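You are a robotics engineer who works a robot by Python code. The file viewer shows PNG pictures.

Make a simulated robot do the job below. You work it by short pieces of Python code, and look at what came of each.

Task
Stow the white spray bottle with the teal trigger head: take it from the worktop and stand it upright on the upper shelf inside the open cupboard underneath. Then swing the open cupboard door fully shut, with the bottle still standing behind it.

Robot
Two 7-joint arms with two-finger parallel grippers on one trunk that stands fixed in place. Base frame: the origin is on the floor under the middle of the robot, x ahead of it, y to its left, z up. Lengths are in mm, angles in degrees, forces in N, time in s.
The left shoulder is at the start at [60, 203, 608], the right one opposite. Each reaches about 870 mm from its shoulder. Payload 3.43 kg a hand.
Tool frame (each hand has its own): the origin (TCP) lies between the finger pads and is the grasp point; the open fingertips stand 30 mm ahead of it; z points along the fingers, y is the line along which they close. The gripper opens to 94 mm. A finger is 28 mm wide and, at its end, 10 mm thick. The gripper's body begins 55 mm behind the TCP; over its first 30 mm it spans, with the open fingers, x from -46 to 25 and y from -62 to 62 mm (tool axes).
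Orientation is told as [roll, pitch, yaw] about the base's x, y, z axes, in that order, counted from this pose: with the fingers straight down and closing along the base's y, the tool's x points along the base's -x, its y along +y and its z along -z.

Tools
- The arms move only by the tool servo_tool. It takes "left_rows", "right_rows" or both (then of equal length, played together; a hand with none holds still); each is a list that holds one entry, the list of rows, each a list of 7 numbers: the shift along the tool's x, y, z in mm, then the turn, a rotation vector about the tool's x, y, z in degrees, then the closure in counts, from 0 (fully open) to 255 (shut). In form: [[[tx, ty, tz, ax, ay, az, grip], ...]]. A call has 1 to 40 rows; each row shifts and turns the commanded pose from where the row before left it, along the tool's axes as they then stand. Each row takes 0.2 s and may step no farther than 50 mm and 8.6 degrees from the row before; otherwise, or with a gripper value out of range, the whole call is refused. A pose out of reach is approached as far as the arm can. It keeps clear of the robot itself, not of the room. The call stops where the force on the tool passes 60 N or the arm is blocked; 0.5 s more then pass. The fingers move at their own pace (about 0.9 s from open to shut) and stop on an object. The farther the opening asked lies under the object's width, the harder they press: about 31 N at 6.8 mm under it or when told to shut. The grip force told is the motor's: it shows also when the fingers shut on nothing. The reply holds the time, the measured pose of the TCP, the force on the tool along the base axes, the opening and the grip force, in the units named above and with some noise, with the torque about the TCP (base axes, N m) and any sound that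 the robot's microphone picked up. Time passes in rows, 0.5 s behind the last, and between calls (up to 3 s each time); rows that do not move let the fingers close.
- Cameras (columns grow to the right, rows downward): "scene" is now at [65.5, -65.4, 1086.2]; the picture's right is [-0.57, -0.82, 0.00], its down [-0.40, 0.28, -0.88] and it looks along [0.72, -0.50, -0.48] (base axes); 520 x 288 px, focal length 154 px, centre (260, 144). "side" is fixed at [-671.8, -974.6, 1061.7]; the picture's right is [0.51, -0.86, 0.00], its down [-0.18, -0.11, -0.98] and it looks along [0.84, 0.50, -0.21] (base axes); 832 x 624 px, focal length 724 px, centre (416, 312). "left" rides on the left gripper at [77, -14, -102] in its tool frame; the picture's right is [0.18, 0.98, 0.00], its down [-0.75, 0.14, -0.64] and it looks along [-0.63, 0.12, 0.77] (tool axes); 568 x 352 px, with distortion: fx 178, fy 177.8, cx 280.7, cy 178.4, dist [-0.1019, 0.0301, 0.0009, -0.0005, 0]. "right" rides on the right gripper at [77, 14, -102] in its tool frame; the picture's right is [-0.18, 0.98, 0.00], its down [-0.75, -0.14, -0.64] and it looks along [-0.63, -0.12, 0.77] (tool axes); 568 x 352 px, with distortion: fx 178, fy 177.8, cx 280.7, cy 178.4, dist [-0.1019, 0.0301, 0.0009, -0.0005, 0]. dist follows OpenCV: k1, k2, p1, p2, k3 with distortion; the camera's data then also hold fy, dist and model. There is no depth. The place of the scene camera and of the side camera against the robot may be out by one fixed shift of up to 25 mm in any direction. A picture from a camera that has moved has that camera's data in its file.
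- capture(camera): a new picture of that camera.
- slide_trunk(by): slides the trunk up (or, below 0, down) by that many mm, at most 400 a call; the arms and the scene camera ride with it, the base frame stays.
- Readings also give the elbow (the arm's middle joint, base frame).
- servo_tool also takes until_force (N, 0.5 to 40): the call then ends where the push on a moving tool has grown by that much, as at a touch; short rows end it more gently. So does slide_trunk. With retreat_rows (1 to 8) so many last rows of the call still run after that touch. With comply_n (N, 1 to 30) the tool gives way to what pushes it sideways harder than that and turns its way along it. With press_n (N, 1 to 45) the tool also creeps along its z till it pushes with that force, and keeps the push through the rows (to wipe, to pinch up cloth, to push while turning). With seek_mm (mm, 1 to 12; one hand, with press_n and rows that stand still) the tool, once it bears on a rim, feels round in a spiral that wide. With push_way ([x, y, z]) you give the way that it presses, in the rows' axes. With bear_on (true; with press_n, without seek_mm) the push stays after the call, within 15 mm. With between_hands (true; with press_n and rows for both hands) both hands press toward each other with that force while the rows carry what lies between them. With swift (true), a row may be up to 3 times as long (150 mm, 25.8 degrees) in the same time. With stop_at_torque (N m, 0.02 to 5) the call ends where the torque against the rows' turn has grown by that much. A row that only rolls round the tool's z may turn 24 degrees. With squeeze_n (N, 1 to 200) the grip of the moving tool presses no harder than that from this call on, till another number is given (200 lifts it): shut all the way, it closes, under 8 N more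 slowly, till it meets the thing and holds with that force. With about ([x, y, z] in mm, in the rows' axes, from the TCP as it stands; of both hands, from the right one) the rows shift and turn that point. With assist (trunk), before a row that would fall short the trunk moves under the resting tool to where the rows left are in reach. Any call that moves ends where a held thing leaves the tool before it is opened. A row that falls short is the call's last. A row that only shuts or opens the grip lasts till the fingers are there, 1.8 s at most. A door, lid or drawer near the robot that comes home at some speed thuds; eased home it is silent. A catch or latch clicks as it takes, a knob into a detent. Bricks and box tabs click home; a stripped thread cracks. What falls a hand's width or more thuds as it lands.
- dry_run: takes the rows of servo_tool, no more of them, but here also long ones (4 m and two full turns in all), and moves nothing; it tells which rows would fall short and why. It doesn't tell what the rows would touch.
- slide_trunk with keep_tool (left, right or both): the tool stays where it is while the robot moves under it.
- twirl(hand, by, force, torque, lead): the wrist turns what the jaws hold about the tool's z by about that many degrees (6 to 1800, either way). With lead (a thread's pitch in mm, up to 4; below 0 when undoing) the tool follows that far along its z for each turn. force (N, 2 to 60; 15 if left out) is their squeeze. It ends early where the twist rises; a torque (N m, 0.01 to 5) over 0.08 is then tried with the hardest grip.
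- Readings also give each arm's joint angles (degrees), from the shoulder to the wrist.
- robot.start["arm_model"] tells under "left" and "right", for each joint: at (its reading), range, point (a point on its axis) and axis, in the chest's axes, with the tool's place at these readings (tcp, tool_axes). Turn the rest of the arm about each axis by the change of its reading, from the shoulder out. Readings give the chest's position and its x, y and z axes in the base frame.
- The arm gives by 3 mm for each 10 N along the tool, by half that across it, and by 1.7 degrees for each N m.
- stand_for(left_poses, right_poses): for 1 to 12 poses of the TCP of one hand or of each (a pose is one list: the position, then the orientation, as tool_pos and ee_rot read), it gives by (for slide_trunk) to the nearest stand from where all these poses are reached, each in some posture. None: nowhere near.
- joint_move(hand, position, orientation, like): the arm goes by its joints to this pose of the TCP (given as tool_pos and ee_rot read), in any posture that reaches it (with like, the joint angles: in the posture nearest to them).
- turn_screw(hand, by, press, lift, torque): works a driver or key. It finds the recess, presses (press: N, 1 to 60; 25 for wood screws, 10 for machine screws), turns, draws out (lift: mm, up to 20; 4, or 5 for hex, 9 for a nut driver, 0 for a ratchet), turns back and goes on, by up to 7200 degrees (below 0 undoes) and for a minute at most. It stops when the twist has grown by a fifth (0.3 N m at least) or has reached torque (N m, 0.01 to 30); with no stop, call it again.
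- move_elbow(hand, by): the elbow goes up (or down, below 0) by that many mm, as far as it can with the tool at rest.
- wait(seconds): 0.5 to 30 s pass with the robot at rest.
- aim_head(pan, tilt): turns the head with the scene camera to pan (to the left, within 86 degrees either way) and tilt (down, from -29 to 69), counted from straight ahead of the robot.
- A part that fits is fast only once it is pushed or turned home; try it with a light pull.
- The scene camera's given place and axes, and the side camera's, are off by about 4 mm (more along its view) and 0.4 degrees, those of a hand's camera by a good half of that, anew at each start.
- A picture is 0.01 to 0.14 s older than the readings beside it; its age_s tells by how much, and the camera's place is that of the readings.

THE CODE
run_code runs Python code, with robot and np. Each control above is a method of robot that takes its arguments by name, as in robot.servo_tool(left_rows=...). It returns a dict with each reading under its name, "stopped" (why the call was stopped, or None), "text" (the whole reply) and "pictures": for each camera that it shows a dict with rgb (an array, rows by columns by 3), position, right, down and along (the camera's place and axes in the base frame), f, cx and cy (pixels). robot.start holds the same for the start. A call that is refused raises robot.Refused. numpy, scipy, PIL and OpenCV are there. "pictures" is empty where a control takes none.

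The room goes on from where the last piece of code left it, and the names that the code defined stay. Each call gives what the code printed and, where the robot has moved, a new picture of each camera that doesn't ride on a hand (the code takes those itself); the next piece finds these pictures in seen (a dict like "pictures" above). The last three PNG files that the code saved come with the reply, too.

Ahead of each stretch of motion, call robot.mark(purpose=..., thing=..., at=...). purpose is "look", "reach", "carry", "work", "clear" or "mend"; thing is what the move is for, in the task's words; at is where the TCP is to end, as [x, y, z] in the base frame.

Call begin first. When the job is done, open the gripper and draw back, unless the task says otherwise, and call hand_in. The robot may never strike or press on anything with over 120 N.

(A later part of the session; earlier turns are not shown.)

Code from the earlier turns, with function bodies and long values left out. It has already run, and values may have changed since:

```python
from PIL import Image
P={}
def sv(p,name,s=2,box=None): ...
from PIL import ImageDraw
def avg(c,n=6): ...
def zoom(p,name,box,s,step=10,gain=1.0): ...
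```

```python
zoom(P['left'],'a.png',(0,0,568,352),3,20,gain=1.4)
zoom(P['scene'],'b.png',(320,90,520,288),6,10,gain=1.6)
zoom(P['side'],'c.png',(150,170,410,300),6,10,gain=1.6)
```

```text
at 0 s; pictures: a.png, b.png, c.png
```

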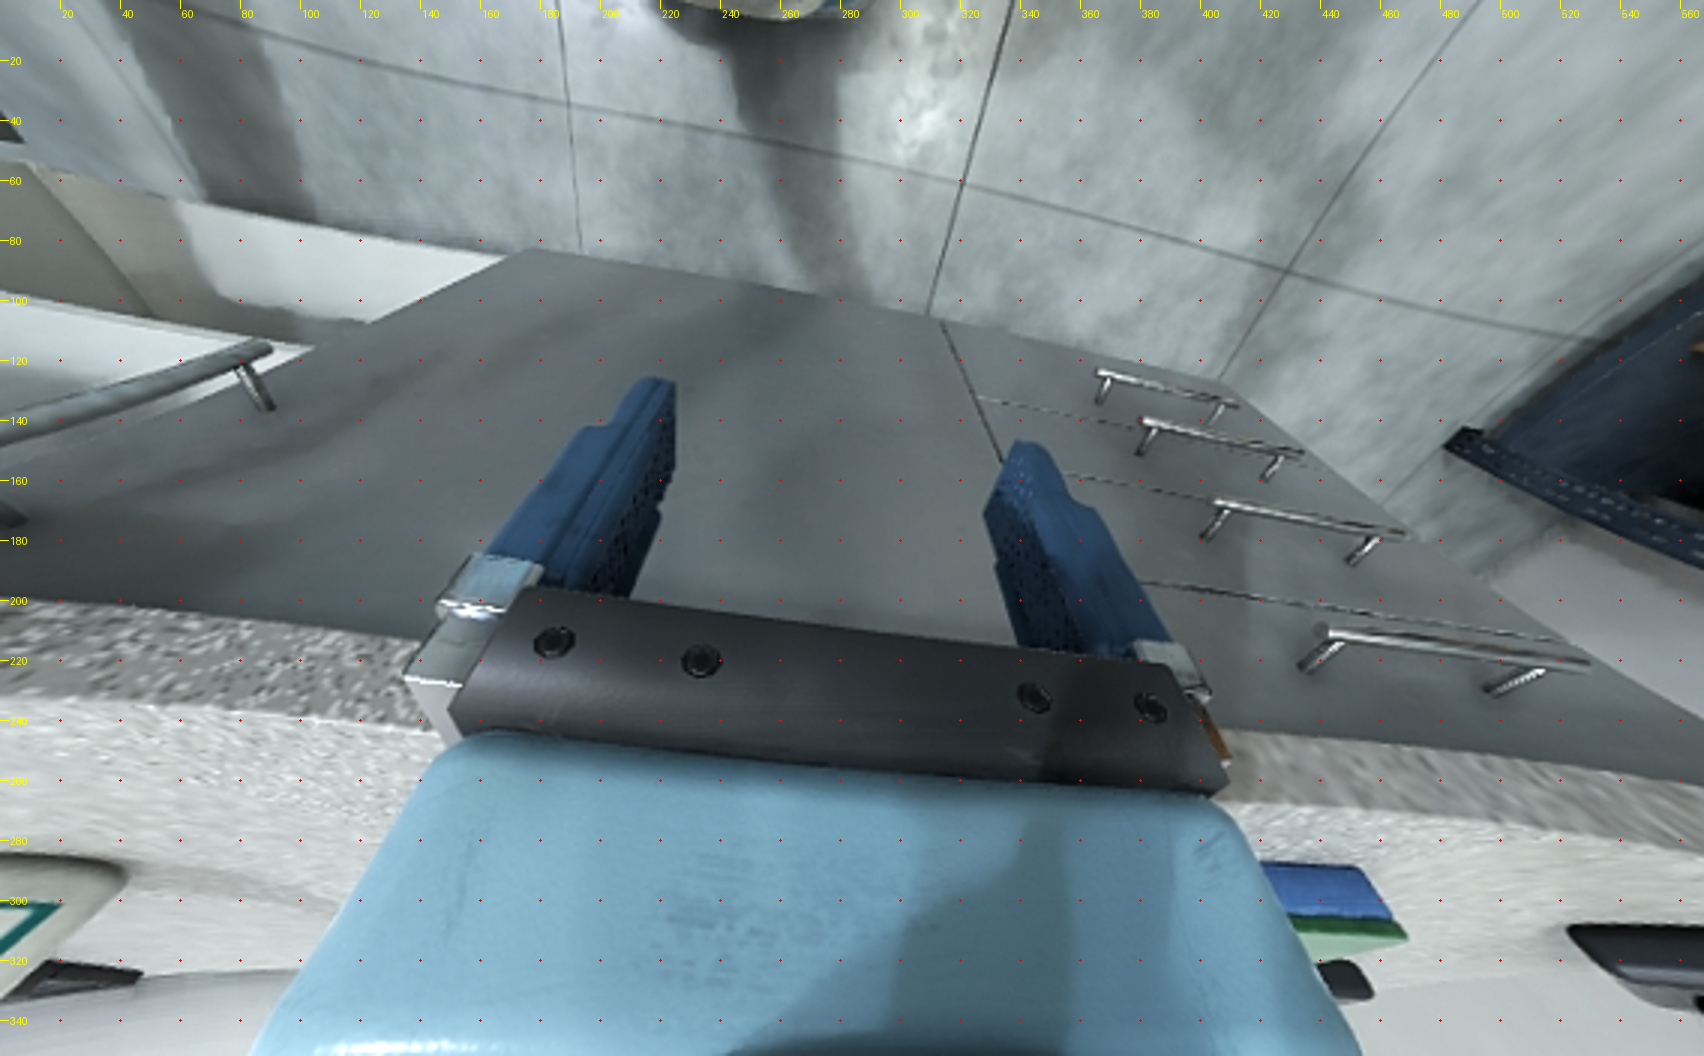

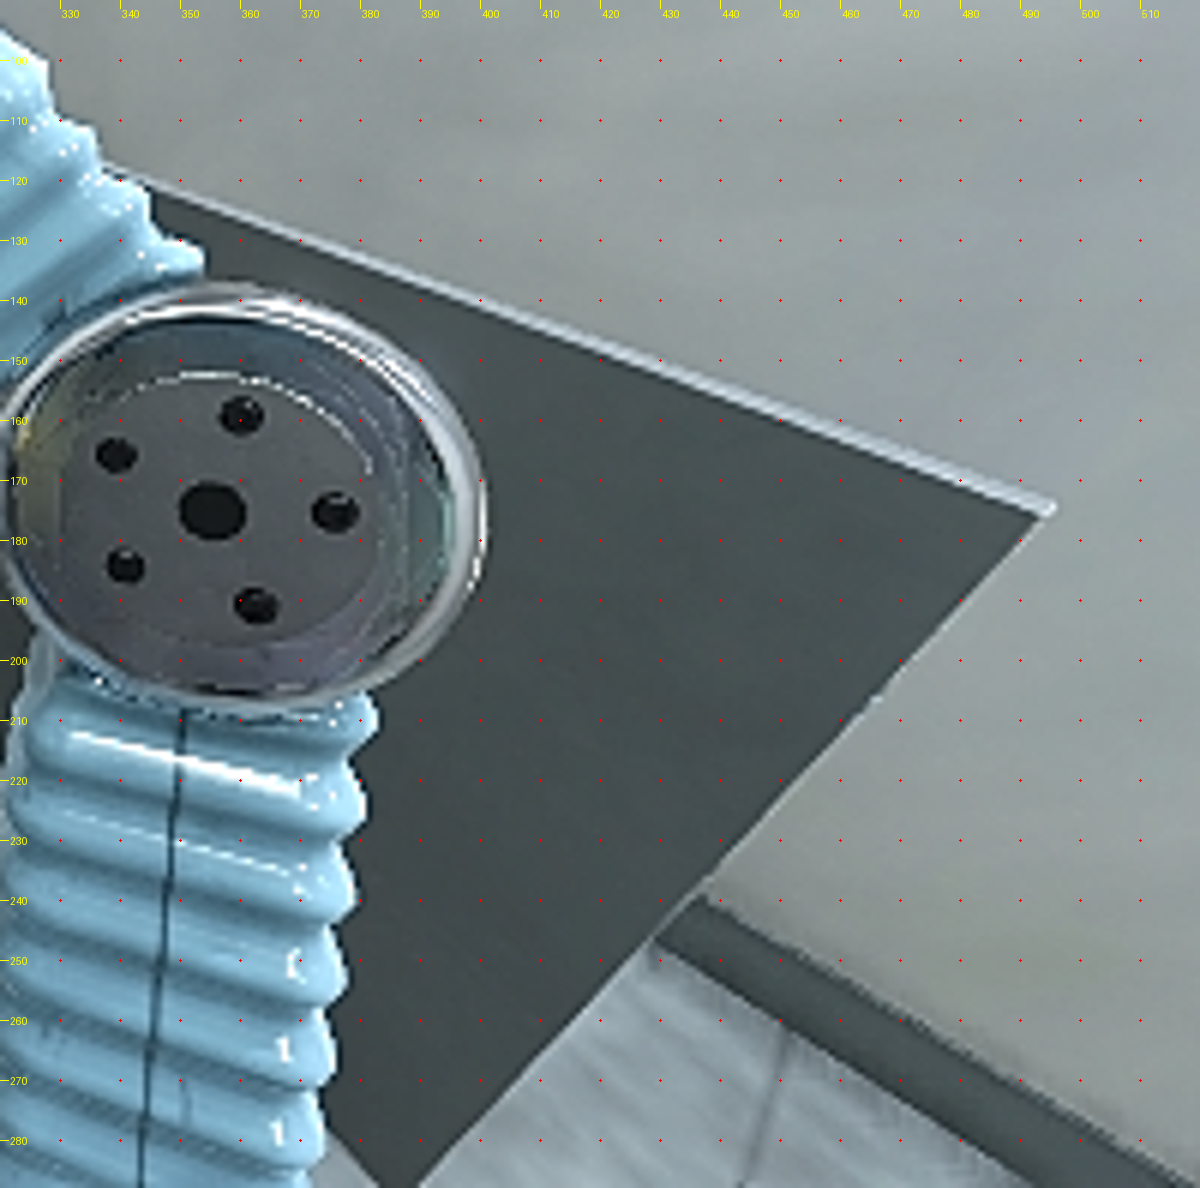

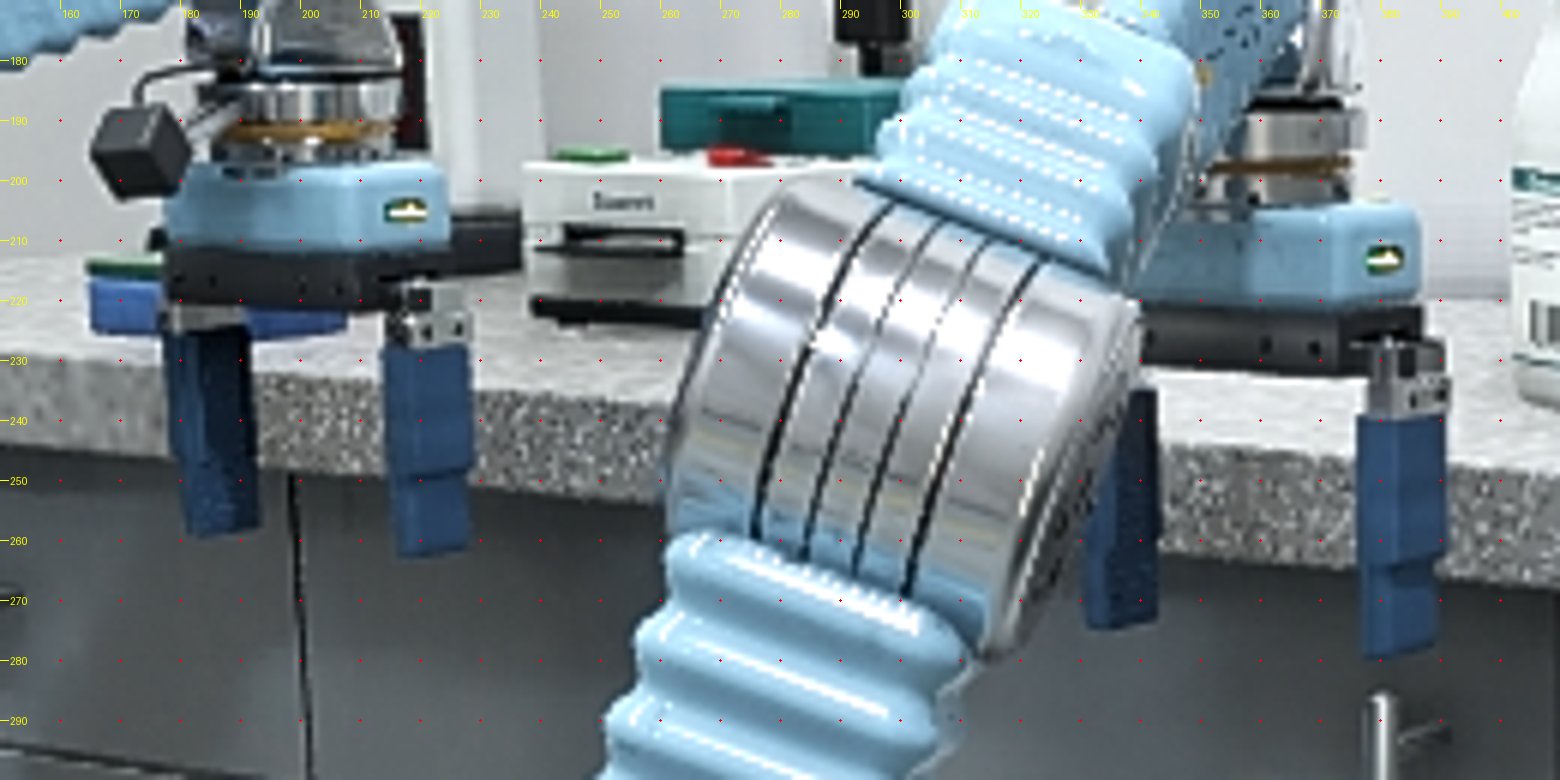

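```python
import cv2
from scipy.spatial.transform import Rotation as Rot
from scipy.optimize import least_squares
np.set_printoptions(precision=1,suppress=True,linewidth=150)
def Rc(p): return np.array([p['right'],p['down'],p['along']],float)
def proj(p,X):
    X=np.atleast_2d(np.array(X,float)); c=(X-p['position'])@Rc(p).T
    x=c[:,0]/c[:,2]; y=c[:,1]/c[:,2]
    if 'dist' in p:
        k1,k2,p1,p2,k3=p['dist']; r2=x*x+y*y; k=1+k1*r2+k2*r2**2+k3*r2**3
        x,y=x*k+2*p1*x*y+p2*(r2+2*x*x), y*k+p1*(r2+2*y*y)+2*p2*x*y
    return np.c_[p['f']*x+p['cx'],p.get('fy',p['f'])*y+p['cy']]
def ray(p,uv):
    x=(uv[0]-p['cx'])/p['f']; y=(uv[1]-p['cy'])/p.get('fy',p['f'])
    if 'dist' in p:
        k1,k2,p1,p2,k3=p['dist']; x0,y0=x,y
        for i in range(100):
            r2=x*x+y*y; k=1+k1*r2+k2*r2**2+k3*r2**3
            x=.5*x+.5*(x0-2*p1*x*y-p2*(r2+2*x*x))/k; y=.5*y+.5*(y0-p1*(r2+2*y*y)-2*p2*x*y)/k
    d=np.array([x,y,1.])@Rc(p); return np.array(p['position'],float),d/np.linalg.norm(d)
def tri(obs):
    A=np.zeros((3,3));b=np.zeros(3)
    for p,uv in obs:
        o,d=ray(p,uv); M=np.eye(3)-np.outer(d,d); A+=M; b+=M@o
    X=np.linalg.solve(A,b)
    return X,[ (proj(p,X)[0]-uv).round(1) for p,uv in obs]
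def hit(p,uv,ax,val):
    o,d=ray(p,uv); return o+d*(val-o[ax])/d[ax]
tips={'L+':[424,255.3,826],'L-':[424,151.3,826],'R+':[424,-150.5,827],'R-':[424,-254.5,827]}
for k,v in tips.items(): print(k,proj(P['side'],v),proj(P['scene'],v),proj(P['left' if k[0]=='L' else 'right'],v))
pts={
 'Ldoor_bot':{'side':(409,568),'scene':(232.5,245),'right':(283,99),'left':(175,83)},
 'Lhandle_bot':{'side':(380.5,366),'scene':(217,192.3),'right':(301.5,138.5),'left':(90,115.5)},
 'door_top_in':{'side':(515.5,381.5),'scene':(493.5,176)},
 'door_top_out':{'side':(530,385.5),'scene':(496,174)},
 'nozzle':{'side':(434,114.7),'scene':(193,40.5)},
 'trig':{'side':(430,143.5),'scene':(191.2,61.7)},
 'collar_bot':{'side':(420,140.2),'scene':(177.5,58.8)},
 'label_tr':{'side':(423,200),'scene':(197.7,98.2)},
 'label_br':{'side':(423,232.7),'scene':(201.2,117.2)},
 'label_tl':{'side':(402,198),'scene':(171.7,99)},
 'label_bl':{'side':(402,229.5),'scene':(176.2,118.3),'left':(21,301)},
 'shelf_fr':{'scene':(304,158.7),'right':(122,174)},
 'floor_fr':{'scene':(300.5,195.5),'right':(166,128.5),'left':(8,54)},
}
for k,v in pts.items():
    print(k,*tri([(P[c],np.array(uv)) for c,uv in v.items()]))
    if 'left' in v and 'right' in v: print('   hands',*tri([(P[c],np.array(v[c])) for c in ('left','right')]))
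    if len(v)>2 and 'side' in v: print('   fixed',*tri([(P[c],np.array(v[c])) for c in ('side','scene')]))
zoom(P['scene'],'a.png',(0,160,80,250),10,10,gain=1.6)
zoom(P['scene'],'b.png',(190,110,270,200),10,10,gain=1.6)
```

```text
L+ [[188.1 263.8]] [[-66.5 265.6]] [[337.9 158. ]]
L- [[222.6 267.5]] [[ 43.9 226.2]] [[219.4 138.6]]
R+ [[337.5 279.4]] [[210.6 166.5]] [[342.6 139.4]]
R- [[383.1 284.3]] [[243.6 154.7]] [[223.1 158.9]]
Ldoor_bot [ 566.5 -220.3  159. ] [array([-0.7,  1.1]), array([-0.6, -1.2]), array([-0.4,  0.1]), array([ 0.1, -1.2])]
   hands [ 567.6 -218.5  164.1] [array([ 0. , -0.6]), array([0.1, 0.6])]
   fixed [ 559.8 -222.3  163.3] [array([-1.5,  1.1]), array([ 0.1, -0.9])]
Lhandle_bot [ 528.4 -176.3  625. ] [array([-0.4,  3.3]), array([-1.3, -0.1]), array([0.8, 1.7]), array([-5.1, -1.5])]
   hands [ 532.4 -177.   615.1] [array([-0.1, -1.3]), array([0.2, 1.2])]
   fixed [ 520.9 -180.1  632.5] [array([-0.9,  1. ]), array([ 0.1, -0.7])]
door_top_in [ -21.5 -704.6  836.3] [array([-0.7,  1.1]), array([-0.1, -0.6])]
door_top_out [ -24.7 -721.7  836.1] [array([-0.5,  0.8]), array([-0.1, -0.4])]
nozzle [ 662.4 -226.1 1138.1] [array([0. , 0.5]), array([-0.1, -0.4])]
trig [ 672.4 -211.2 1080.2] [array([-0. ,  0.9]), array([-0.1, -0.7])]
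collar_bot [ 693.2 -175.  1088. ] [array([-0. ,  0.7]), array([-0.1, -0.5])]
label_tr [ 653.2 -205.4  965. ] [array([-0.2,  0.7]), array([-0. , -0.5])]
label_br [ 652.9 -205.2  895.6] [array([-0.4,  1.1]), array([ 0. , -0.7])]
label_tl [ 695.2 -127.6  964.6] [array([-0.2,  0.7]), array([-0. , -0.5])]
label_bl [ 702.4 -123.8  890.1] [array([0.2, 2.7]), array([-0.6,  0.1]), array([-9.4,  6.8])]
   fixed [ 696.8 -125.7  894.4] [array([-0.4,  1.1]), array([-0. , -0.7])]
shelf_fr [ 599.3 -799.   502.6] [array([ 0. , -0.1]), array([ 0.1, -0.1])]
floor_fr [ 590.8 -817.2  151.3] [array([-0.3,  0.3]), array([-0.4,  0.8]), array([-0.6, -1.1])]
   hands [ 588.2 -807.   159.5] [array([-0.7, -1.1]), array([0.2, 0.6])]
at 0 s; pictures: a.png, b.png
```

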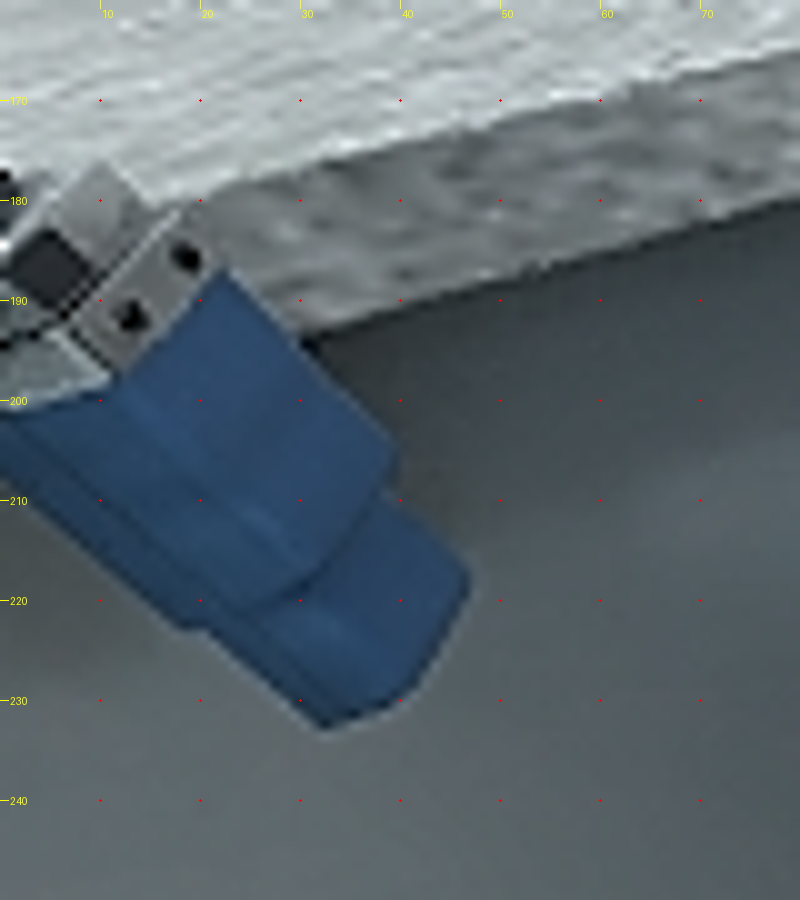

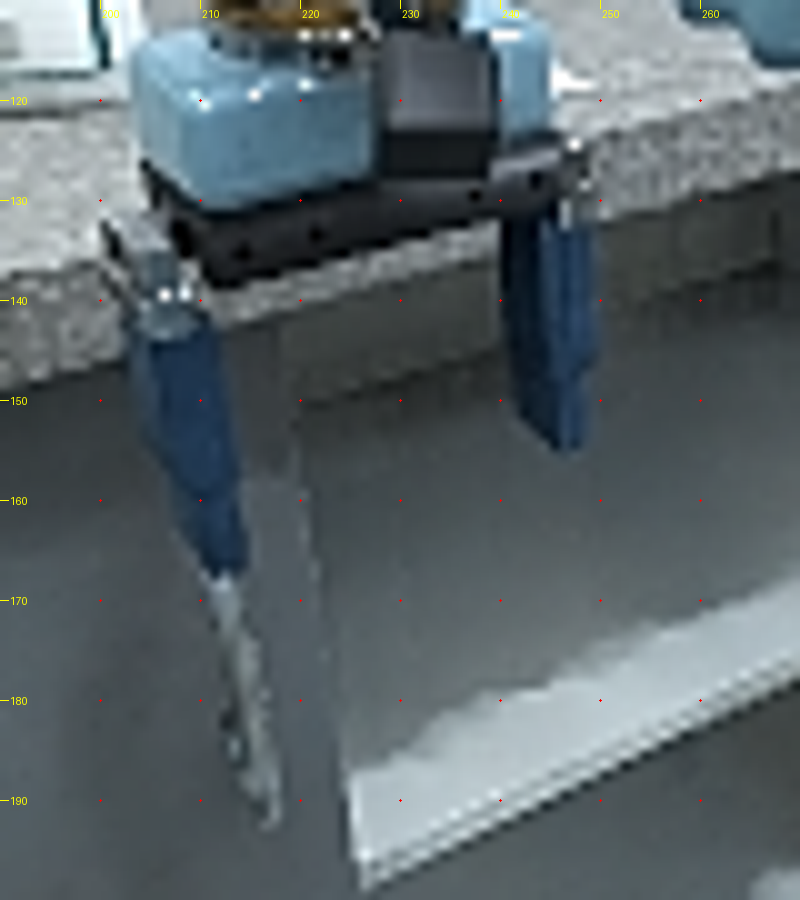

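```python
known={'L+':([424,255.3,826],{'side':(187,258.5)}),'L-':([424,151.3,826],{'side':(222,262),'scene':(39.8,225)}),
 'R+':([424,-150.5,827],{'side':(337,274.3),'scene':(210.8,164.5)}),'R-':([424,-254.5,827],{'side':(383,279.3),'scene':(244.6,152.8)})}
import copy
pts2=copy.deepcopy(pts); del pts2['label_bl']['left']
names=list(pts2); X0=np.array([tri([(P[c],np.array(uv)) for c,uv in pts2[k].items()])[0] for k in names])
cams=['scene','side','left','right']
def corr(p,dp,dr):
    q=dict(p); q['position']=np.array(p['position'])+dp; R=Rot.from_rotvec(np.radians(dr)).as_matrix()
    for k in ('right','down','along'): q[k]=R@np.array(p[k])
    return q
def mk(v):
    return {c:corr(P[c],v[3+6*i:6+6*i]+(v[:3] if i<2 else 0),v[6+6*i:9+6*i]) for i,c in enumerate(cams)}
def res(v):
    C=mk(v); r=list(v[:3]/12)
    for i in range(4):
        s=1 if i<2 else .6
        r+=list(v[3+6*i:6+6*i]/(2.5*s))+list(v[6+6*i:9+6*i]/(.3*s))
    X=v[27:].reshape(-1,3)
    for k,x in zip(names,X):
        for c,uv in pts2[k].items(): r+=list((proj(C[c],x)[0]-uv)/.7)
    for k,(x,o) in known.items():
        for c,uv in o.items(): r+=list((proj(C[c],x)[0]-uv)/.7)
    return np.array(r)
s=least_squares(res,np.r_[np.zeros(27),X0.ravel()],loss='soft_l1'); V=s.x; C=mk(V)
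print(V[:3]); print(V[3:27].reshape(4,6).round(2).tolist(), s.cost)
for k,x in zip(names,V[27:].reshape(-1,3)): print(k,x)
def plane(p,a,b):
    o,d1=ray(p,a); _,d2=ray(p,b); n=np.cross(d1,d2); n/=np.linalg.norm(n); return n,n@o
def line_y(obs):
    # line roughly along y, level: x=x0+k*(y+400), z=z0
    def rr(v):
        out=[]
        for c,uv in obs:
            o,d=ray(C[c],uv); u=np.array([v[2],1,0]); n=np.cross(d,u); n/=np.linalg.norm(n)
            out.append(n@(np.array([v[0],-400,v[1]])-o))
        return out+[v[2]*100]
    s=least_squares(rr,[560,800,0]); return s.x[:2],round(s.x[2],4),s.fun
print('top edge',line_y([('side',(728,274)),('side',(600,265)),('side',(440,251.5)),('side',(200,231.5)),('scene',(30,177.5)),('scene',(70,167)),('scene',(260,121)),('right',(80,273)),('right',(500,238)),('left',(80,238)),('left',(480,272))]))
print('under edge',line_y([('side',(728,297)),('side',(600,286)),('side',(410,268)),('side',(200,249)),('scene',(40,191.5)),('scene',(70,182.5)),('scene',(260,129.5)),('right',(80,250.5)),('right',(500,206)),('left',(80,206)),('left',(480,249))]))
print('shelf edge',line_y([('side',(414,415.5)),('side',(512,436.5)),('scene',(226.5,197)),('scene',(304,158.7)),('right',(280,142.5)),('right',(180,161)),('left',(40,104))]))
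print('shelf back',line_y([('side',(414,354)),('side',(530,373)),('scene',(222,150.5)),('scene',(267.5,137))]))
```

```text
[ 4.2  1.4 -9.3]
[[0.5, -0.1, -0.49, -0.12, -0.16, 0.03], [-0.32, 0.16, 0.16, -0.11, 0.02, 0.04], [-1.24, -0.51, 0.38, -0.02, 0.09, -0.13], [0.9, 0.22, 0.23, 0.01, -0.04, 0.01]] 7.544614282797875
Ldoor_bot [ 568.7 -221.9  152. ]
Lhandle_bot [ 530.6 -176.4  618.8]
door_top_in [ -16.2 -703.1  827. ]
door_top_out [ -19.5 -720.1  826.6]
nozzle [ 665.1 -223.8 1128.4]
trig [ 675.1 -209.1 1070.8]
collar_bot [ 695.9 -172.8 1078.4]
label_tr [ 656.9 -203.4  955.5]
label_br [ 657.  -203.5  886.6]
label_tl [ 698.6 -125.7  955. ]
label_bl [ 700.8 -124.   885.2]
shelf_fr [ 594.5 -784.   513.3]
floor_fr [ 585.  -801.2  166.6]
top edge (array([537.6, 868.4]), np.float64(-0.0008), array([-0.2,  1.7,  0.3, -2. ,  2.5,  0.9,  1.1, -1. , -3. , -0.4,  0. , -0.1]))
under edge (array([543.6, 829.3]), np.float64(-0.0056), array([-1.5,  0. , -0.4,  1. ,  2.2,  0.9,  1.1, -0.4, -3. ,  1.2, -1.1, -0.6]))
shelf edge (array([590.5, 503.6]), np.float64(-0.0128), array([ 0. ,  1.5, -1.2, -2.2, -2.6, -0.6,  5.3, -1.3]))
shelf back (array([1009.3,  500.2]), np.float64(0.0161), array([ 0.8, -0.8, -1.2,  1.2,  1.6]))
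at 0 s; pictures: none, as the robot has not moved
```

```python
B=np.array([696.5,-173.])
def off(c,uv):
    o,d=ray(C[c],uv); h=d[:2]/np.linalg.norm(d[:2]); n=np.array([-h[1],h[0]]); t=(B-o[:2])@h/np.linalg.norm(d[:2])
    return round(np.degrees(np.arctan2(h[1],h[0])),1), round((o[:2]-B)@n,1), round((o+d*t)[2],1)
for c,uv in [('side',(402,212)),('side',(438.3,212)),('side',(402.3,190)),('side',(438,190)),('side',(414,146)),('side',(426,146)),('side',(420,110)),('scene',(170,97)),('scene',(201.7,97)),('scene',(173.5,111)),('scene',(204,110)),('scene',(174.5,63)),('scene',(182.5,63)),('scene',(175,36.3))]:
    print(c,uv,off(c,uv))
print('rail',hit(C['side'],(500,282),0,585),hit(C['side'],(680,298.5),0,585))
print('worktop corner',hit(C['side'],(728,274),0,541))
print('door hinge side outer',[hit(C['side'],uv,0,567) for uv in [(727,302),(719,400),(699,600)]])
print('door top outer',[hit(C['side'],uv,2,827) for uv in [(530,385.5),(620,345),(720,300.5)]])
print('door top inner',[hit(C['side'],uv,2,827) for uv in [(515.5,381.5),(620,337),(712,297.5)]])
print('door top scene',[hit(C['scene'],uv,2,827) for uv in [(493.5,176),(400,141),(345,120.8)]])
print('door bot right cam',[hit(C['right'],uv,2,152) for uv in [(165,126),(140,65),(110,0)]])
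print('scale',[hit(C['side'],uv,2,867) for uv in [(555,251),(700,261),(728,244)]])
print('stamp',hit(C['side'],(522,238),2,867),'paper',[hit(C['side'],uv,2,867) for uv in [(428,246.5),(476,250),(502,242),(456,239)]])
print('handle',[hit(C['side'],uv,0,25) for uv in [(584,416),(577,567)]],[hit(C['side'],uv,0,30) for uv in [(550,426),(545,536)]])
zoom(P['left'],'a.png',(0,260,100,352),10,10,gain=1.2)
zoom(P['scene'],'b.png',(160,70,215,130),16,5,gain=1.6)
zoom(P['side'],'c.png',(390,170,450,250),14,5,gain=1.6)
```

```text
side (402, 212) (np.float64(31.8), np.float64(39.1), np.float64(926.5))
side (438.3, 212) (np.float64(28.9), np.float64(-39.7), np.float64(926.6))
side (402.3, 190) (np.float64(31.8), np.float64(38.4), np.float64(973.6))
side (438, 190) (np.float64(29.0), np.float64(-38.6), np.float64(973.8))
side (414, 146) (np.float64(30.9), np.float64(13.2), np.float64(1066.2))
side (426, 146) (np.float64(29.9), np.float64(-12.3), np.float64(1066.2))
side (420, 110) (np.float64(30.4), np.float64(0.6), np.float64(1140.2))
scene (170, 97) (np.float64(-5.3), np.float64(50.7), np.float64(962.1))
scene (201.7, 97) (np.float64(-14.7), np.float64(-53.7), np.float64(953.1))
scene (173.5, 111) (np.float64(-5.2), np.float64(51.6), np.float64(912.4))
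scene (204, 110) (np.float64(-14.7), np.float64(-53.7), np.float64(903.4))
scene (174.5, 63) (np.float64(-8.8), np.float64(11.6), np.float64(1066.7))
scene (182.5, 63) (np.float64(-11.0), np.float64(-12.3), np.float64(1066.5))
scene (175, 36.3) (np.float64(-10.5), np.float64(-7.1), np.float64(1139.7))
rail [ 585.  -415.8  811.4] [ 585.  -745.6  813.5]
worktop corner [ 541.  -822.   868.1]
door hinge side outer [array([ 567. , -821.3,  818.8]), array([ 567. , -823.4,  653.4]), array([ 567. , -822.2,  281.5])]
door top outer [array([ -20.7, -720.5,  827. ]), array([ 180.5, -754.7,  827. ]), array([ 530.3, -815.5,  827. ])]
door top inner [array([ -16.1, -703.1,  827. ]), array([ 219.2, -744.1,  827. ]), array([ 549.4, -800.7,  827. ])]
door top scene [array([ -16.2, -702. ,  827. ]), array([ 182.5, -741.3,  827. ]), array([ 403.5, -780.6,  827. ])]
door bot right cam [array([ 575.9, -809.6,  152. ]), array([ 315.6, -761.7,  152. ]), array([ 139.5, -728.5,  152. ])]
scale [array([ 666.6, -493.4,  867. ]), array([ 672.9, -758.1,  867. ]), array([ 960.6, -764.1,  867. ])]
stamp [ 837.1 -354.1  867. ] paper [array([ 598.2, -249.5,  867. ]), array([ 600.3, -356.3,  867. ]), array([ 745.9, -346.4,  867. ]), array([ 743.3, -237.4,  867. ])]
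handle [array([  25. , -762.7,  788.4]), array([  25. , -764. ,  616.6])] [array([  30. , -725. ,  768.3]), array([  30. , -724.8,  639.4])]
at 0 s; pictures: a.png, b.png, c.png
```

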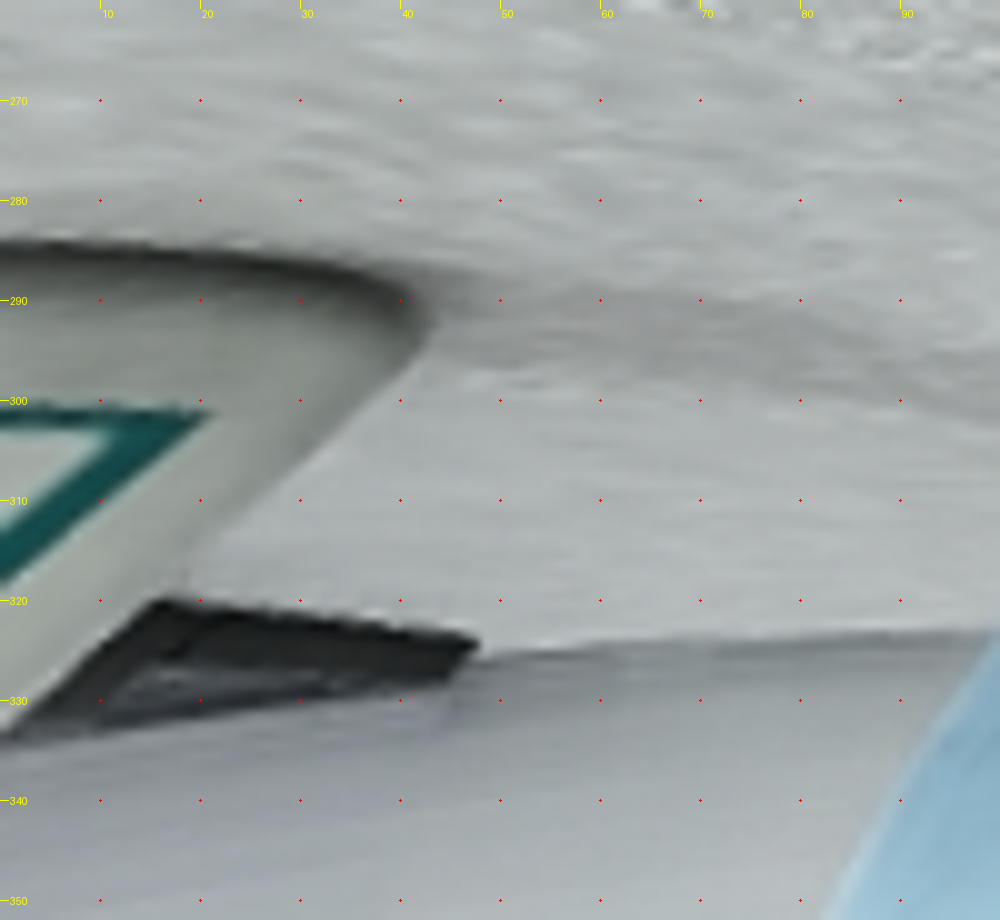

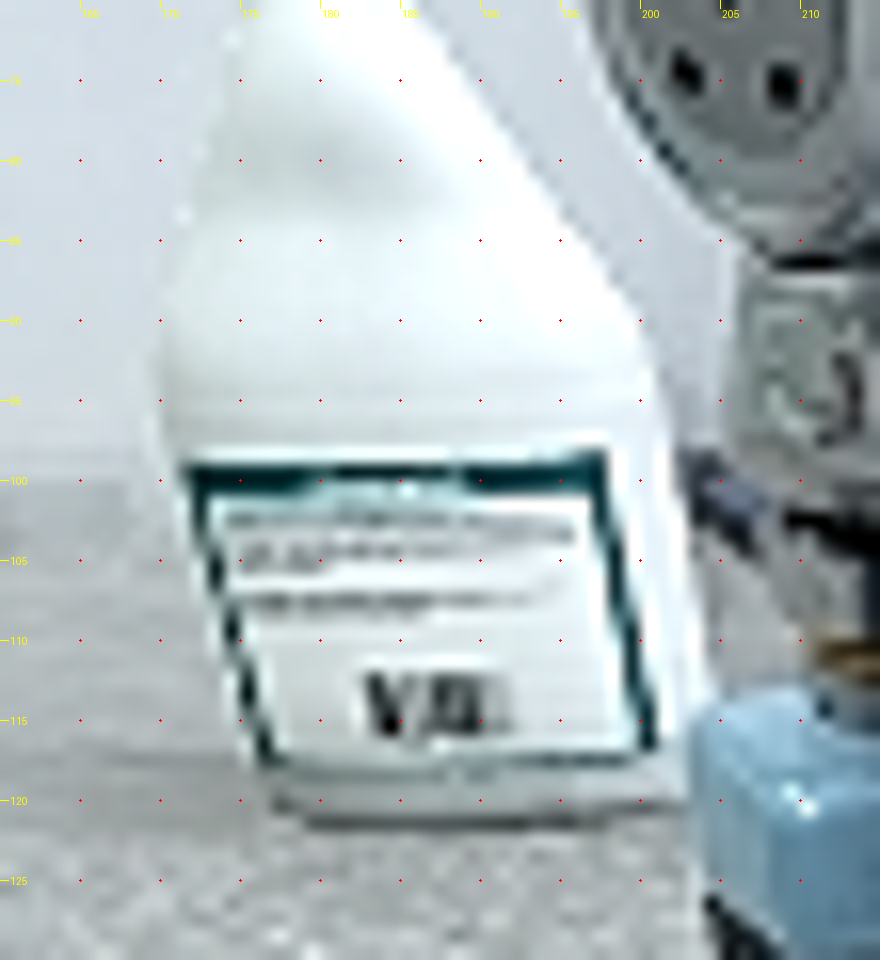

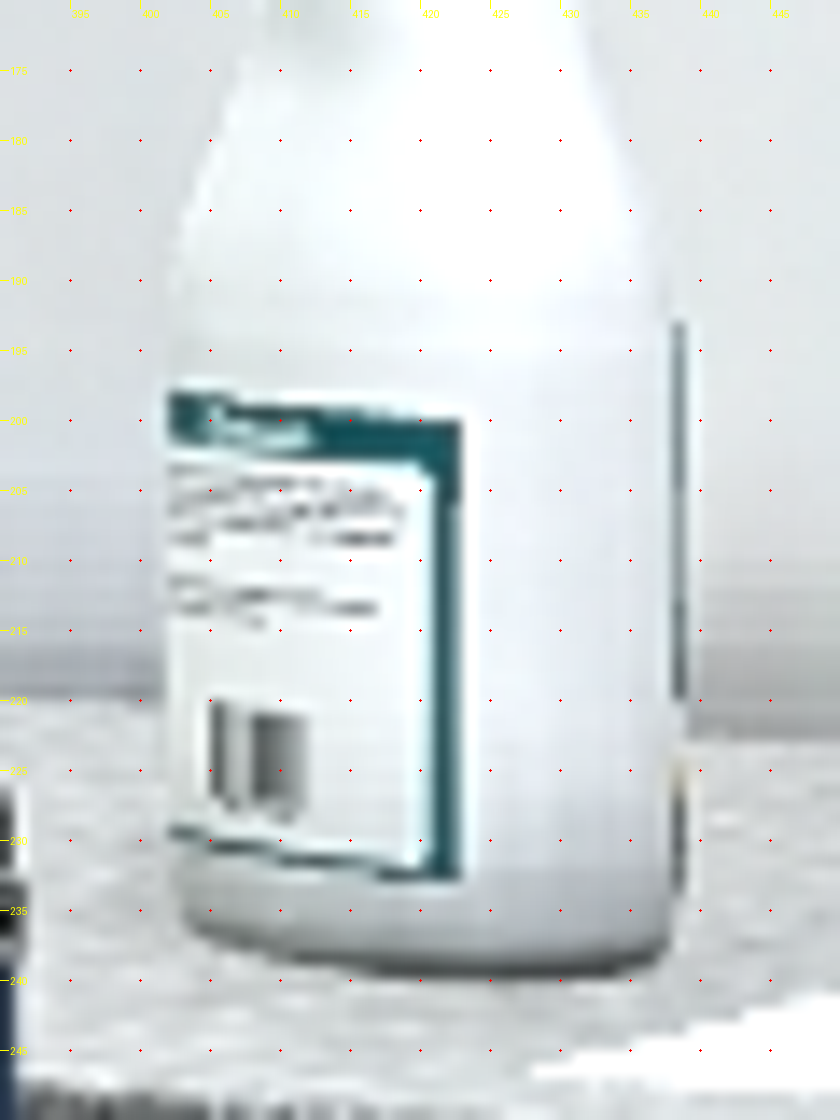

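```python
from scipy.spatial.transform import Slerp, RotationSpline
from scipy.interpolate import CubicSpline, PchipInterpolator
R0=np.diag([-1.,1,-1])
def RM(rpy): return Rot.from_euler('xyz',rpy,degrees=True).as_matrix()@R0
def RPY(R): return Rot.from_matrix(R@R0).as_euler('xyz',degrees=True)
def Rt(t,psi,roll=0): return RM([0,-(90-t),psi])@Rot.from_euler('z',roll,degrees=True).as_matrix()
AM=robot.start['arm_model']['right']
def fk(q,chest):
    R=np.eye(3); t=np.zeros(3); ps=[]
    for i in range(7):
        p=np.array(AM['point'][i]); a=np.array(AM['axis'][i]); a=a/np.linalg.norm(a)
        ps.append(R@p+t+chest)
        Ri=Rot.from_rotvec(a*np.radians(q[i]-AM['at'][i])).as_matrix()
        t=t+R@(p-Ri@p); R=R@Ri
    return R@np.array(AM['tcp'])+t+chest, R@np.array(AM['tool_axes']).T, np.array(ps)
rng=np.array(AM['range'])
def ik(p,R,q0,chest,w=.02):
    def r(q):
        a,b,_=fk(q,chest); return np.r_[a-p,np.degrees(Rot.from_matrix(b@R.T).as_rotvec())*4,(q-q0)*w]
    s=least_squares(r,np.clip(q0,rng[:,0]+.1,rng[:,1]-.1),bounds=(rng[:,0],rng[:,1])); return s.x,np.linalg.norm(s.fun[:6])
def rows_from(p0,Ra,poses,grip):
    rows=[]; p=np.array(p0,float); R=Ra
    g=np.broadcast_to(grip,(len(poses),))
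    for (pn,Rn),gi in zip(poses,g):
        rows.append([*map(float,R.T@(pn-p)),*map(float,np.degrees(Rot.from_matrix(R.T@Rn).as_rotvec())),float(gi)]); p,R=np.array(pn,float),Rn
    return rows
def pose6(p,R): return [*map(float,p),*map(float,RPY(R))]
B=np.array([696,-174.]); T=18; psi=60
def h(psi): return np.array([np.cos(np.radians(psi)),np.sin(np.radians(psi)),0])
G=np.r_[B,949]-12*h(psi); PG=np.r_[B,957]-115*h(psi)
PL=np.array([700,-430,584.])
keys=[(PG,Rt(T,60)),(G,Rt(T,60)),(G+[0,0,35],Rt(T,60)),(np.array([450,-400,980.]),Rt(T,0)),(np.array([450,-430,600.]),Rt(T,-10)),(PL,Rt(T,-10)),(np.array([100,-750,820.]),Rt(90,0)),(np.array([540,-340,770.]),Rt(20,0))]
for k in keys: print(pose6(*k), robot.stand_for(right_poses=[pose6(*k)])['text'])
print(robot.stand_for(right_poses=[pose6(*k) for k in keys])['text'])
for dz in (0,50,85):
    q=np.array(AM['at'])
    for k in keys:
        q,e=ik(*k,q,np.array([1.5,0,607+dz])); print(dz,q,round(e,1),fk(q,np.array([1.5,0,607+dz]))[2][[3,5]].ravel())
```

```text
[638.5, -273.5929214352104, 957.0, 6.3611093629270335e-15, -72.0, 59.999999999999986] by: None
[690.0, -184.39230484541326, 949.0, 6.3611093629270335e-15, -72.0, 59.999999999999986] by: None
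[690.0, -184.39230484541326, 984.0, 6.3611093629270335e-15, -72.0, 59.999999999999986] by: None
[450.0, -400.0, 980.0, 0.0, -72.0, 0.0] by: 0.0
[450.0, -430.0, 600.0, 5.565970692561154e-15, -72.00000000000001, -10.000000000000005] by: 0.0
[700.0, -430.0, 584.0, 5.565970692561154e-15, -72.00000000000001, -10.000000000000005] by: 0.0
[100.0, -750.0, 820.0, 0.0, 0.0, 0.0] by: None
[540.0, -340.0, 770.0, 0.0, -70.0, 0.0] by: 0.0
by: None
0 [ 16.   41.7  45.3  12.7   7.3  90.1 -54. ] 9.7 [ 305.1 -325.3  818.4  531.4 -438.4 1012.7]
0 [  5.6  46.5  42.4  12.6   3.2  80.5 -51.9] 15.6 [ 328.6 -278.5  811.8  576.4 -348.4  999.9]
0 [  4.4  44.4  42.5  12.6   2.5  78.7 -49.7] 31.4 [ 320.6 -276.1  822.7  561.1 -343.7 1021. ]
0 [ 11.4  22.1  22.1   2.  -17.4 100.9 -22.3] 108.6 [ 220.  -324.5  889.   313.7 -455.4 1164.3]
0 [ 35.4  -0.9  -4.1 142.6 -35.4 -42.6   1.3] 0.0 [  83.6 -339.5  924.3  258.  -396.1  663.4]
0 [ 15.9  31.5  -6.3  97.8 -14.3 -26.5  -5.7] 0.0 [ 260.9 -354.5  844.6  508.  -396.1  647.3]
0 [ 82.7  23.6  -3.8  18.1   0.  115.  -85.9] 20.9 [  79.4 -465.1  831.7   98.3 -725.9 1014.3]
0 [  97.2  -32.4   62.3  120.   103.6   37.6 -106.4] 0.0 [ 112.8 -151.3  945.4  347.4 -340.1  840.2]
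50 [ 30.2  35.8  49.6  38.1  13.4  77.9 -61.1] 0.0 [ 264.2 -374.9  877.2  541.  -442.4 1020.4]
50 [ 14.5  43.4  44.8  29.7   6.9  72.9 -56.6] 0.0 [ 312.9 -318.9  862.8  592.5 -353.2 1012.4]
50 [  6.   47.4  41.8  12.7   4.1  81.2 -52.9] 9.1 [ 331.9 -279.6  856.8  583.  -350.4 1040.3]
50 [ 16.   24.9  23.3   2.  -14.  103.4 -24.6] 139.7 [ 231.8 -336.9  926.   336.9 -477.3 1192.5]
50 [ 50.2   8.7   8.3 143.6 -33.  -51.5  -6.3] 0.0 [ 119.7 -377.1  950.1  258.  -396.1  663.4]
50 [ 26.5  36.9   5.5  98.2 -10.7 -31.3 -15.9] 0.0 [ 271.6 -385.2  861.2  508.  -396.1  647.3]
50 [ 84.2  24.    0.4  25.6  -2.5 110.4 -85.2] 0.1 [  77.6 -466.6  880.1  100.  -749.9 1024.9]
50 [ 111.   -42.6   68.1  125.8  116.3   51.3 -113.1] 0.0 [ 171.  -109.   971.4  347.4 -340.1  840.2]
85 [ 37.2  33.8  51.5  50.1  17.   71.4 -66.5] 0.0 [ 244.3 -393.9  914.   541.  -442.4 1020.4]
85 [ 22.   40.3  47.   44.6  10.7  64.4 -61.4] 0.0 [ 293.4 -348.8  901.7  592.5 -353.2 1012.4]
85 [ 14.4  43.3  44.3  29.7   7.4  72.9 -56.7] 0.0 [ 312.8 -318.7  898.   592.5 -353.2 1047.4]
85 [ 23.9 -24.    3.2 108.2  33.3  26.8 -54.4] 0.0 [ -36.4 -273.3 1017.   255.1 -400.  1043.4]
85 [  -2.5   23.8  -51.9  143.3  143.7   68.7 -172. ] 0.0 [ 220.2 -327.6  972.5  258.  -396.3  663.3]
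85 [  -3.2   47.6  -38.7   97.7  158.1   42.4 -158.4] 0.0 [ 333.5 -282.   888.7  508.  -396.2  647.3]
85 [ -51.9  -59.1  -41.8   90.6  100.7 -115.  -172. ] 181.3 [ -93.9 -492.7  799.5  129.5 -622.2  986.7]
85 [-105.1  -83.1  -57.3  129.1   53.   -77.3 -137.7] 0.0 [ 178.1 -523.1  641.2  347.4 -340.1  840.1]
at 0 s; pictures: scene, side
```

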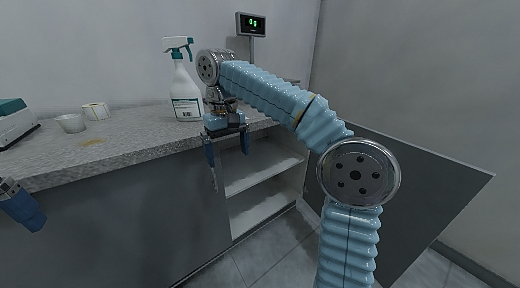

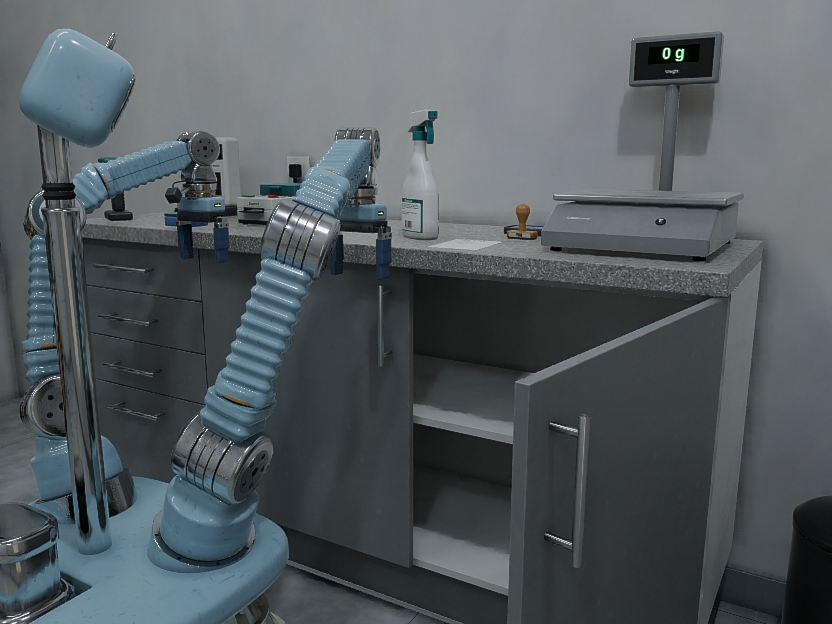

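```python
p0=np.array([423.5,-202.5,857.4]); Ra=RM([0,0.1,0])
def spline(keys,ts,n,ease=True):
    ps=CubicSpline(ts,[k[0] for k in keys],bc_type='natural'); rs=RotationSpline(ts,Rot.from_matrix([k[1] for k in keys]))
    u=np.arange(1,n+1)/n
    if ease: u=.35*u+.65*(3*u*u-2*u**3)
    u=ts[0]+u*(ts[-1]-ts[0])
    return [(ps(x),rs(x).as_matrix()) for x in u]
path=spline([(p0,Ra),(np.array([500,-270,950.]),Rt(50,25)),(PG,Rt(T,60))],[0,.5,1],20)+spline([(PG,Rt(T,60)),(G,Rt(T,60))],[0,1],5)
print(robot.dry_run(right_rows=[rows_from(p0,Ra,path,0)])['text'])
for dz in (60,85):
    path=spline([(p0,Ra),(np.array([500,-270,970.-dz]),Rt(50,25)),(PG-[0,0,dz],Rt(T,60))],[0,.5,1],20)+spline([(PG-[0,0,dz],Rt(T,60)),(G-[0,0,dz],Rt(T,60))],[0,1],5)+[(G+[0,0,25-dz],Rt(T,60))]
    r=robot.dry_run(right_rows=[rows_from(p0,Ra,path,0)]); print(dz,r['text'])
    print(robot.stand_for(right_poses=[pose6(G-[0,0,dz],Rt(T,60))])['text'])
```

```text
right hand would fall short: row 18, 19, 20, 23, 25 (row 18: the arm is stretched; short by 3.0 mm and 1.0 degrees; the last pose is in reach with the trunk moved by 50.0 mm; with assist the robot looks for a place from which the rows are in reach)
60 every row is in reach
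by: None
85 every row is in reach
by: None
at 0 s; pictures: scene, side
```

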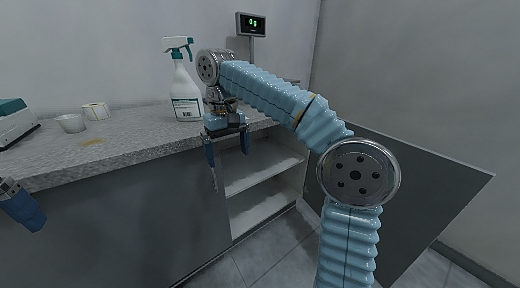

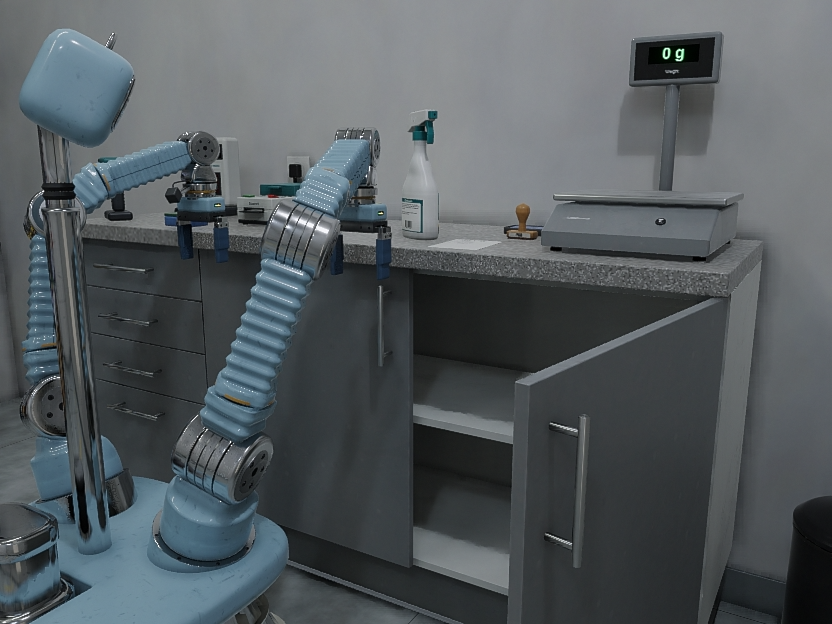

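```python
H=np.array([567.,-822.])
def door(th,r,out,z):
    a=np.radians(th); u=np.array([-np.sin(a),np.cos(a)]); n=np.array([-np.cos(a),-np.sin(a)])
    return np.r_[H+r*u+out*n,z]
def push_pose(th,out=0,r=470,z=785):
    s=np.clip((80-th)/80,0,1); t=62+(25-62)*s**1.3; ps=3+(10-3)*s+15*np.sin(np.pi*s)
    R=Rt(t,ps); a=np.radians(th); n=np.array([-np.cos(a),-np.sin(a),0])
    e=14*abs(n@R[:,0])+10*abs(n@R[:,1])
    return door(th,r,out+e,z)-30*R[:,2],R
dz=75; D=np.array([0,0,dz]); chest=np.array([1.5,0,607+dz])
YP=20
PL=np.array([700,-440,584.])
k=[(np.array([500,-270,970.]),Rt(50,25)),(PG,Rt(T,60)),(G,Rt(T,60)),(G+[-5,-5,25],Rt(T,60)),(np.array([560,-310,985.]),Rt(T,45)),(np.array([440,-410,930.]),Rt(T,28)),(np.array([425,-440,750.]),Rt(T,YP)),(np.array([450,-440,600.]),Rt(T,YP)),(PL+[0,0,16],Rt(T,YP)),(PL,Rt(T,YP)),(PL-110*h(YP)+[0,0,15],Rt(T,YP)),(np.array([450,-540,660.]),Rt(28,15)),(np.array([230,-640,860.]),Rt(50,0)),(np.array([110,-745,880.]),Rt(55,-10)),(np.array([100,-775,860.]),Rt(58,-8)),push_pose(80,20)]+[push_pose(a) for a in range(80,-1,-10)]
r=robot.dry_run(right_rows=[rows_from(p0,Ra,[(p-D,R) for p,R in k],0)]); print(r['text'],r.keys())
def sim(start,keys,q,chest,n=6,verbose=True):
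    prev=start
    for kk in keys:
        for pp in spline([prev,kk],[0,1],n,False): q,e=ik(*pp,q,chest,.05)
        prev=kk
        if verbose: print(kk[0],q,round(e,1),fk(q,chest)[2][[3,5]].ravel())
    return q
sim((p0+D,Ra),k,np.array(AM['at']),chest)
```

```text
every row is in reach dict_keys(['stopped', 'text', 'every row is in reach', 'pictures'])
[ 500. -270.  970.] [  1.5  -1.9   7.6  77.4  -4.1  69.2 -25. ] 0.0 [  84.8 -316.9 1008.1  380.6 -325.7 1127.1]
[ 638.5 -273.6  957. ] [ 18.9  28.8  12.3  47.2  42.8  78.3 -74.8] 0.0 [ 248.3 -352.9  930.7  541.  -442.4 1020.4]
[ 690.  -184.4  949. ] [  7.7  36.5  11.3  41.2  38.3  70.4 -69.6] 0.0 [ 291.7 -312.7  914.6  592.5 -353.2 1012.4]
[ 685.  -189.4  974. ] [  6.2  38.4  10.5  32.8  36.9  75.  -65. ] 0.0 [ 300.4 -305.8  908.8  587.5 -358.2 1037.4]
[ 560. -310.  985.] [ 21.9   5.9   6.4  74.6  48.2  65.6 -77. ] 0.0 [ 127.2 -339.9  992.8  422.2 -447.9 1048.4]
[ 440. -410.  930.] [ 31.4 -13.4  -6.5 100.6  57.   63.3 -91.8] 0.0 [  19.9 -301.9 1011.4  267.9 -501.6  993.4]
[ 425. -440.  750.] [  34.9   -5.3  -16.9  123.6   77.2   56.6 -130. ] 0.0 [  56.  -330.8 1003.7  241.8 -506.7  813.4]
[ 450. -440.  600.] [  39.    18.3  -17.9  125.5   94.7   62.9 -159.1] 0.0 [ 162.1 -402.2  945.9  266.8 -506.7  663.3]
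[ 700. -440.  600.] [  25.7   42.7  -11.1   81.3   97.    45.6 -134.5] 0.0 [ 290.6 -392.3  856.9  516.8 -506.7  663.3]
[ 700. -440.  584.] [  26.4   44.4  -10.8   81.    98.2   46.1 -136.5] 0.0 [ 295.2 -394.9  847.6  516.8 -506.7  647.3]
[ 596.6 -477.6  599. ] [  32.9   33.   -13.6   97.2   95.9   54.8 -142.7] 0.0 [ 237.2 -412.2  893.   413.4 -544.4  662.3]
[ 450. -540.  660.] [  37.    12.9  -23.5  108.3   76.2   56.2 -130.1] 0.0 [ 138.2 -387.6  964.2  275.2 -586.9  756.2]
[ 230. -640.  860.] [ 46.3  -6.8 -31.1  80.4  32.1  79.3 -83.9] 0.0 [  39.6 -326.7 1004.7   98.2 -640.  1017. ]
[ 110. -745.  880.] [ 75.3  17.2 -43.1  43.6  56.7 105.  -87.4] 0.0 [  68.1 -433.8  939.5   -5.8 -724.6 1047.9]
[ 100. -775.  860.] [ 88.3  29.3 -39.7  22.5  65.4 111.7 -82.7] 0.1 [  42.3 -481.9  885.4   -7.6 -759.8 1033.8]
[  84.4 -773.2  811.5] [ 85.5  30.7 -41.5  29.1  59.3 112.2 -99.4] 0.0 [  51.4 -487.   879.   -11.7 -778.2  992.5]
[  87.9 -753.5  811.5] [  77.    23.6  -44.1   43.8   52.3  107.2 -104.6] 0.0 [  71.4 -460.1  913.    -8.2 -758.5  992.5]
[ 105.3 -677.6  810.9] [  62.1    6.3  -42.5   70.4   37.    97.  -111.9] 0.0 [  68.2 -383.   977.5    2.8 -695.   987.5]
[ 136.1 -604.7  809.8] [  55.7   -8.   -34.7   88.1   28.1   89.2 -109.7] 0.0 [  32.2 -317.5 1007.5   25.3 -635.2  979.6]
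[ 180.1 -537.2  808.5] [  53.2  -18.2  -25.6  101.8   26.3   82.8 -105.1] 0.0 [   1.6 -269.8 1016.7   60.2 -579.7  969.3]
[ 236.  -477.7  806.9] [ 51.  -24.3 -16.6 112.4  29.6  75.2 -99.6] 0.0 [ -17.3 -241.2 1017.3  105.9 -529.   956.8]
[ 301.9 -428.4  805. ] [ 48.  -26.2  -7.5 119.8  36.4  64.6 -94.5] 0.0 [ -23.7 -233.7 1016.6  159.7 -483.7  942. ]
[ 375.4 -391.1  802.9] [ 43.9 -23.5   1.2 123.6  45.4  50.5 -91.4] 0.0 [ -14.2 -248.  1017.2  219.6 -444.3  924.9]
[ 452.6 -367.1  800.4] [ 38.5 -16.3   7.9 123.4  56.7  34.4 -93. ] 0.0 [  14.7 -279.5 1016.6  282.6 -412.3  905.7]
[ 532.7 -356.7  797.7] [  32.    -5.6   11.1  119.    76.7   19.8 -107.1] 0.0 [  65.2 -316.6 1009.   349.7 -389.   884.4]
at 0 s; pictures: scene, side
```

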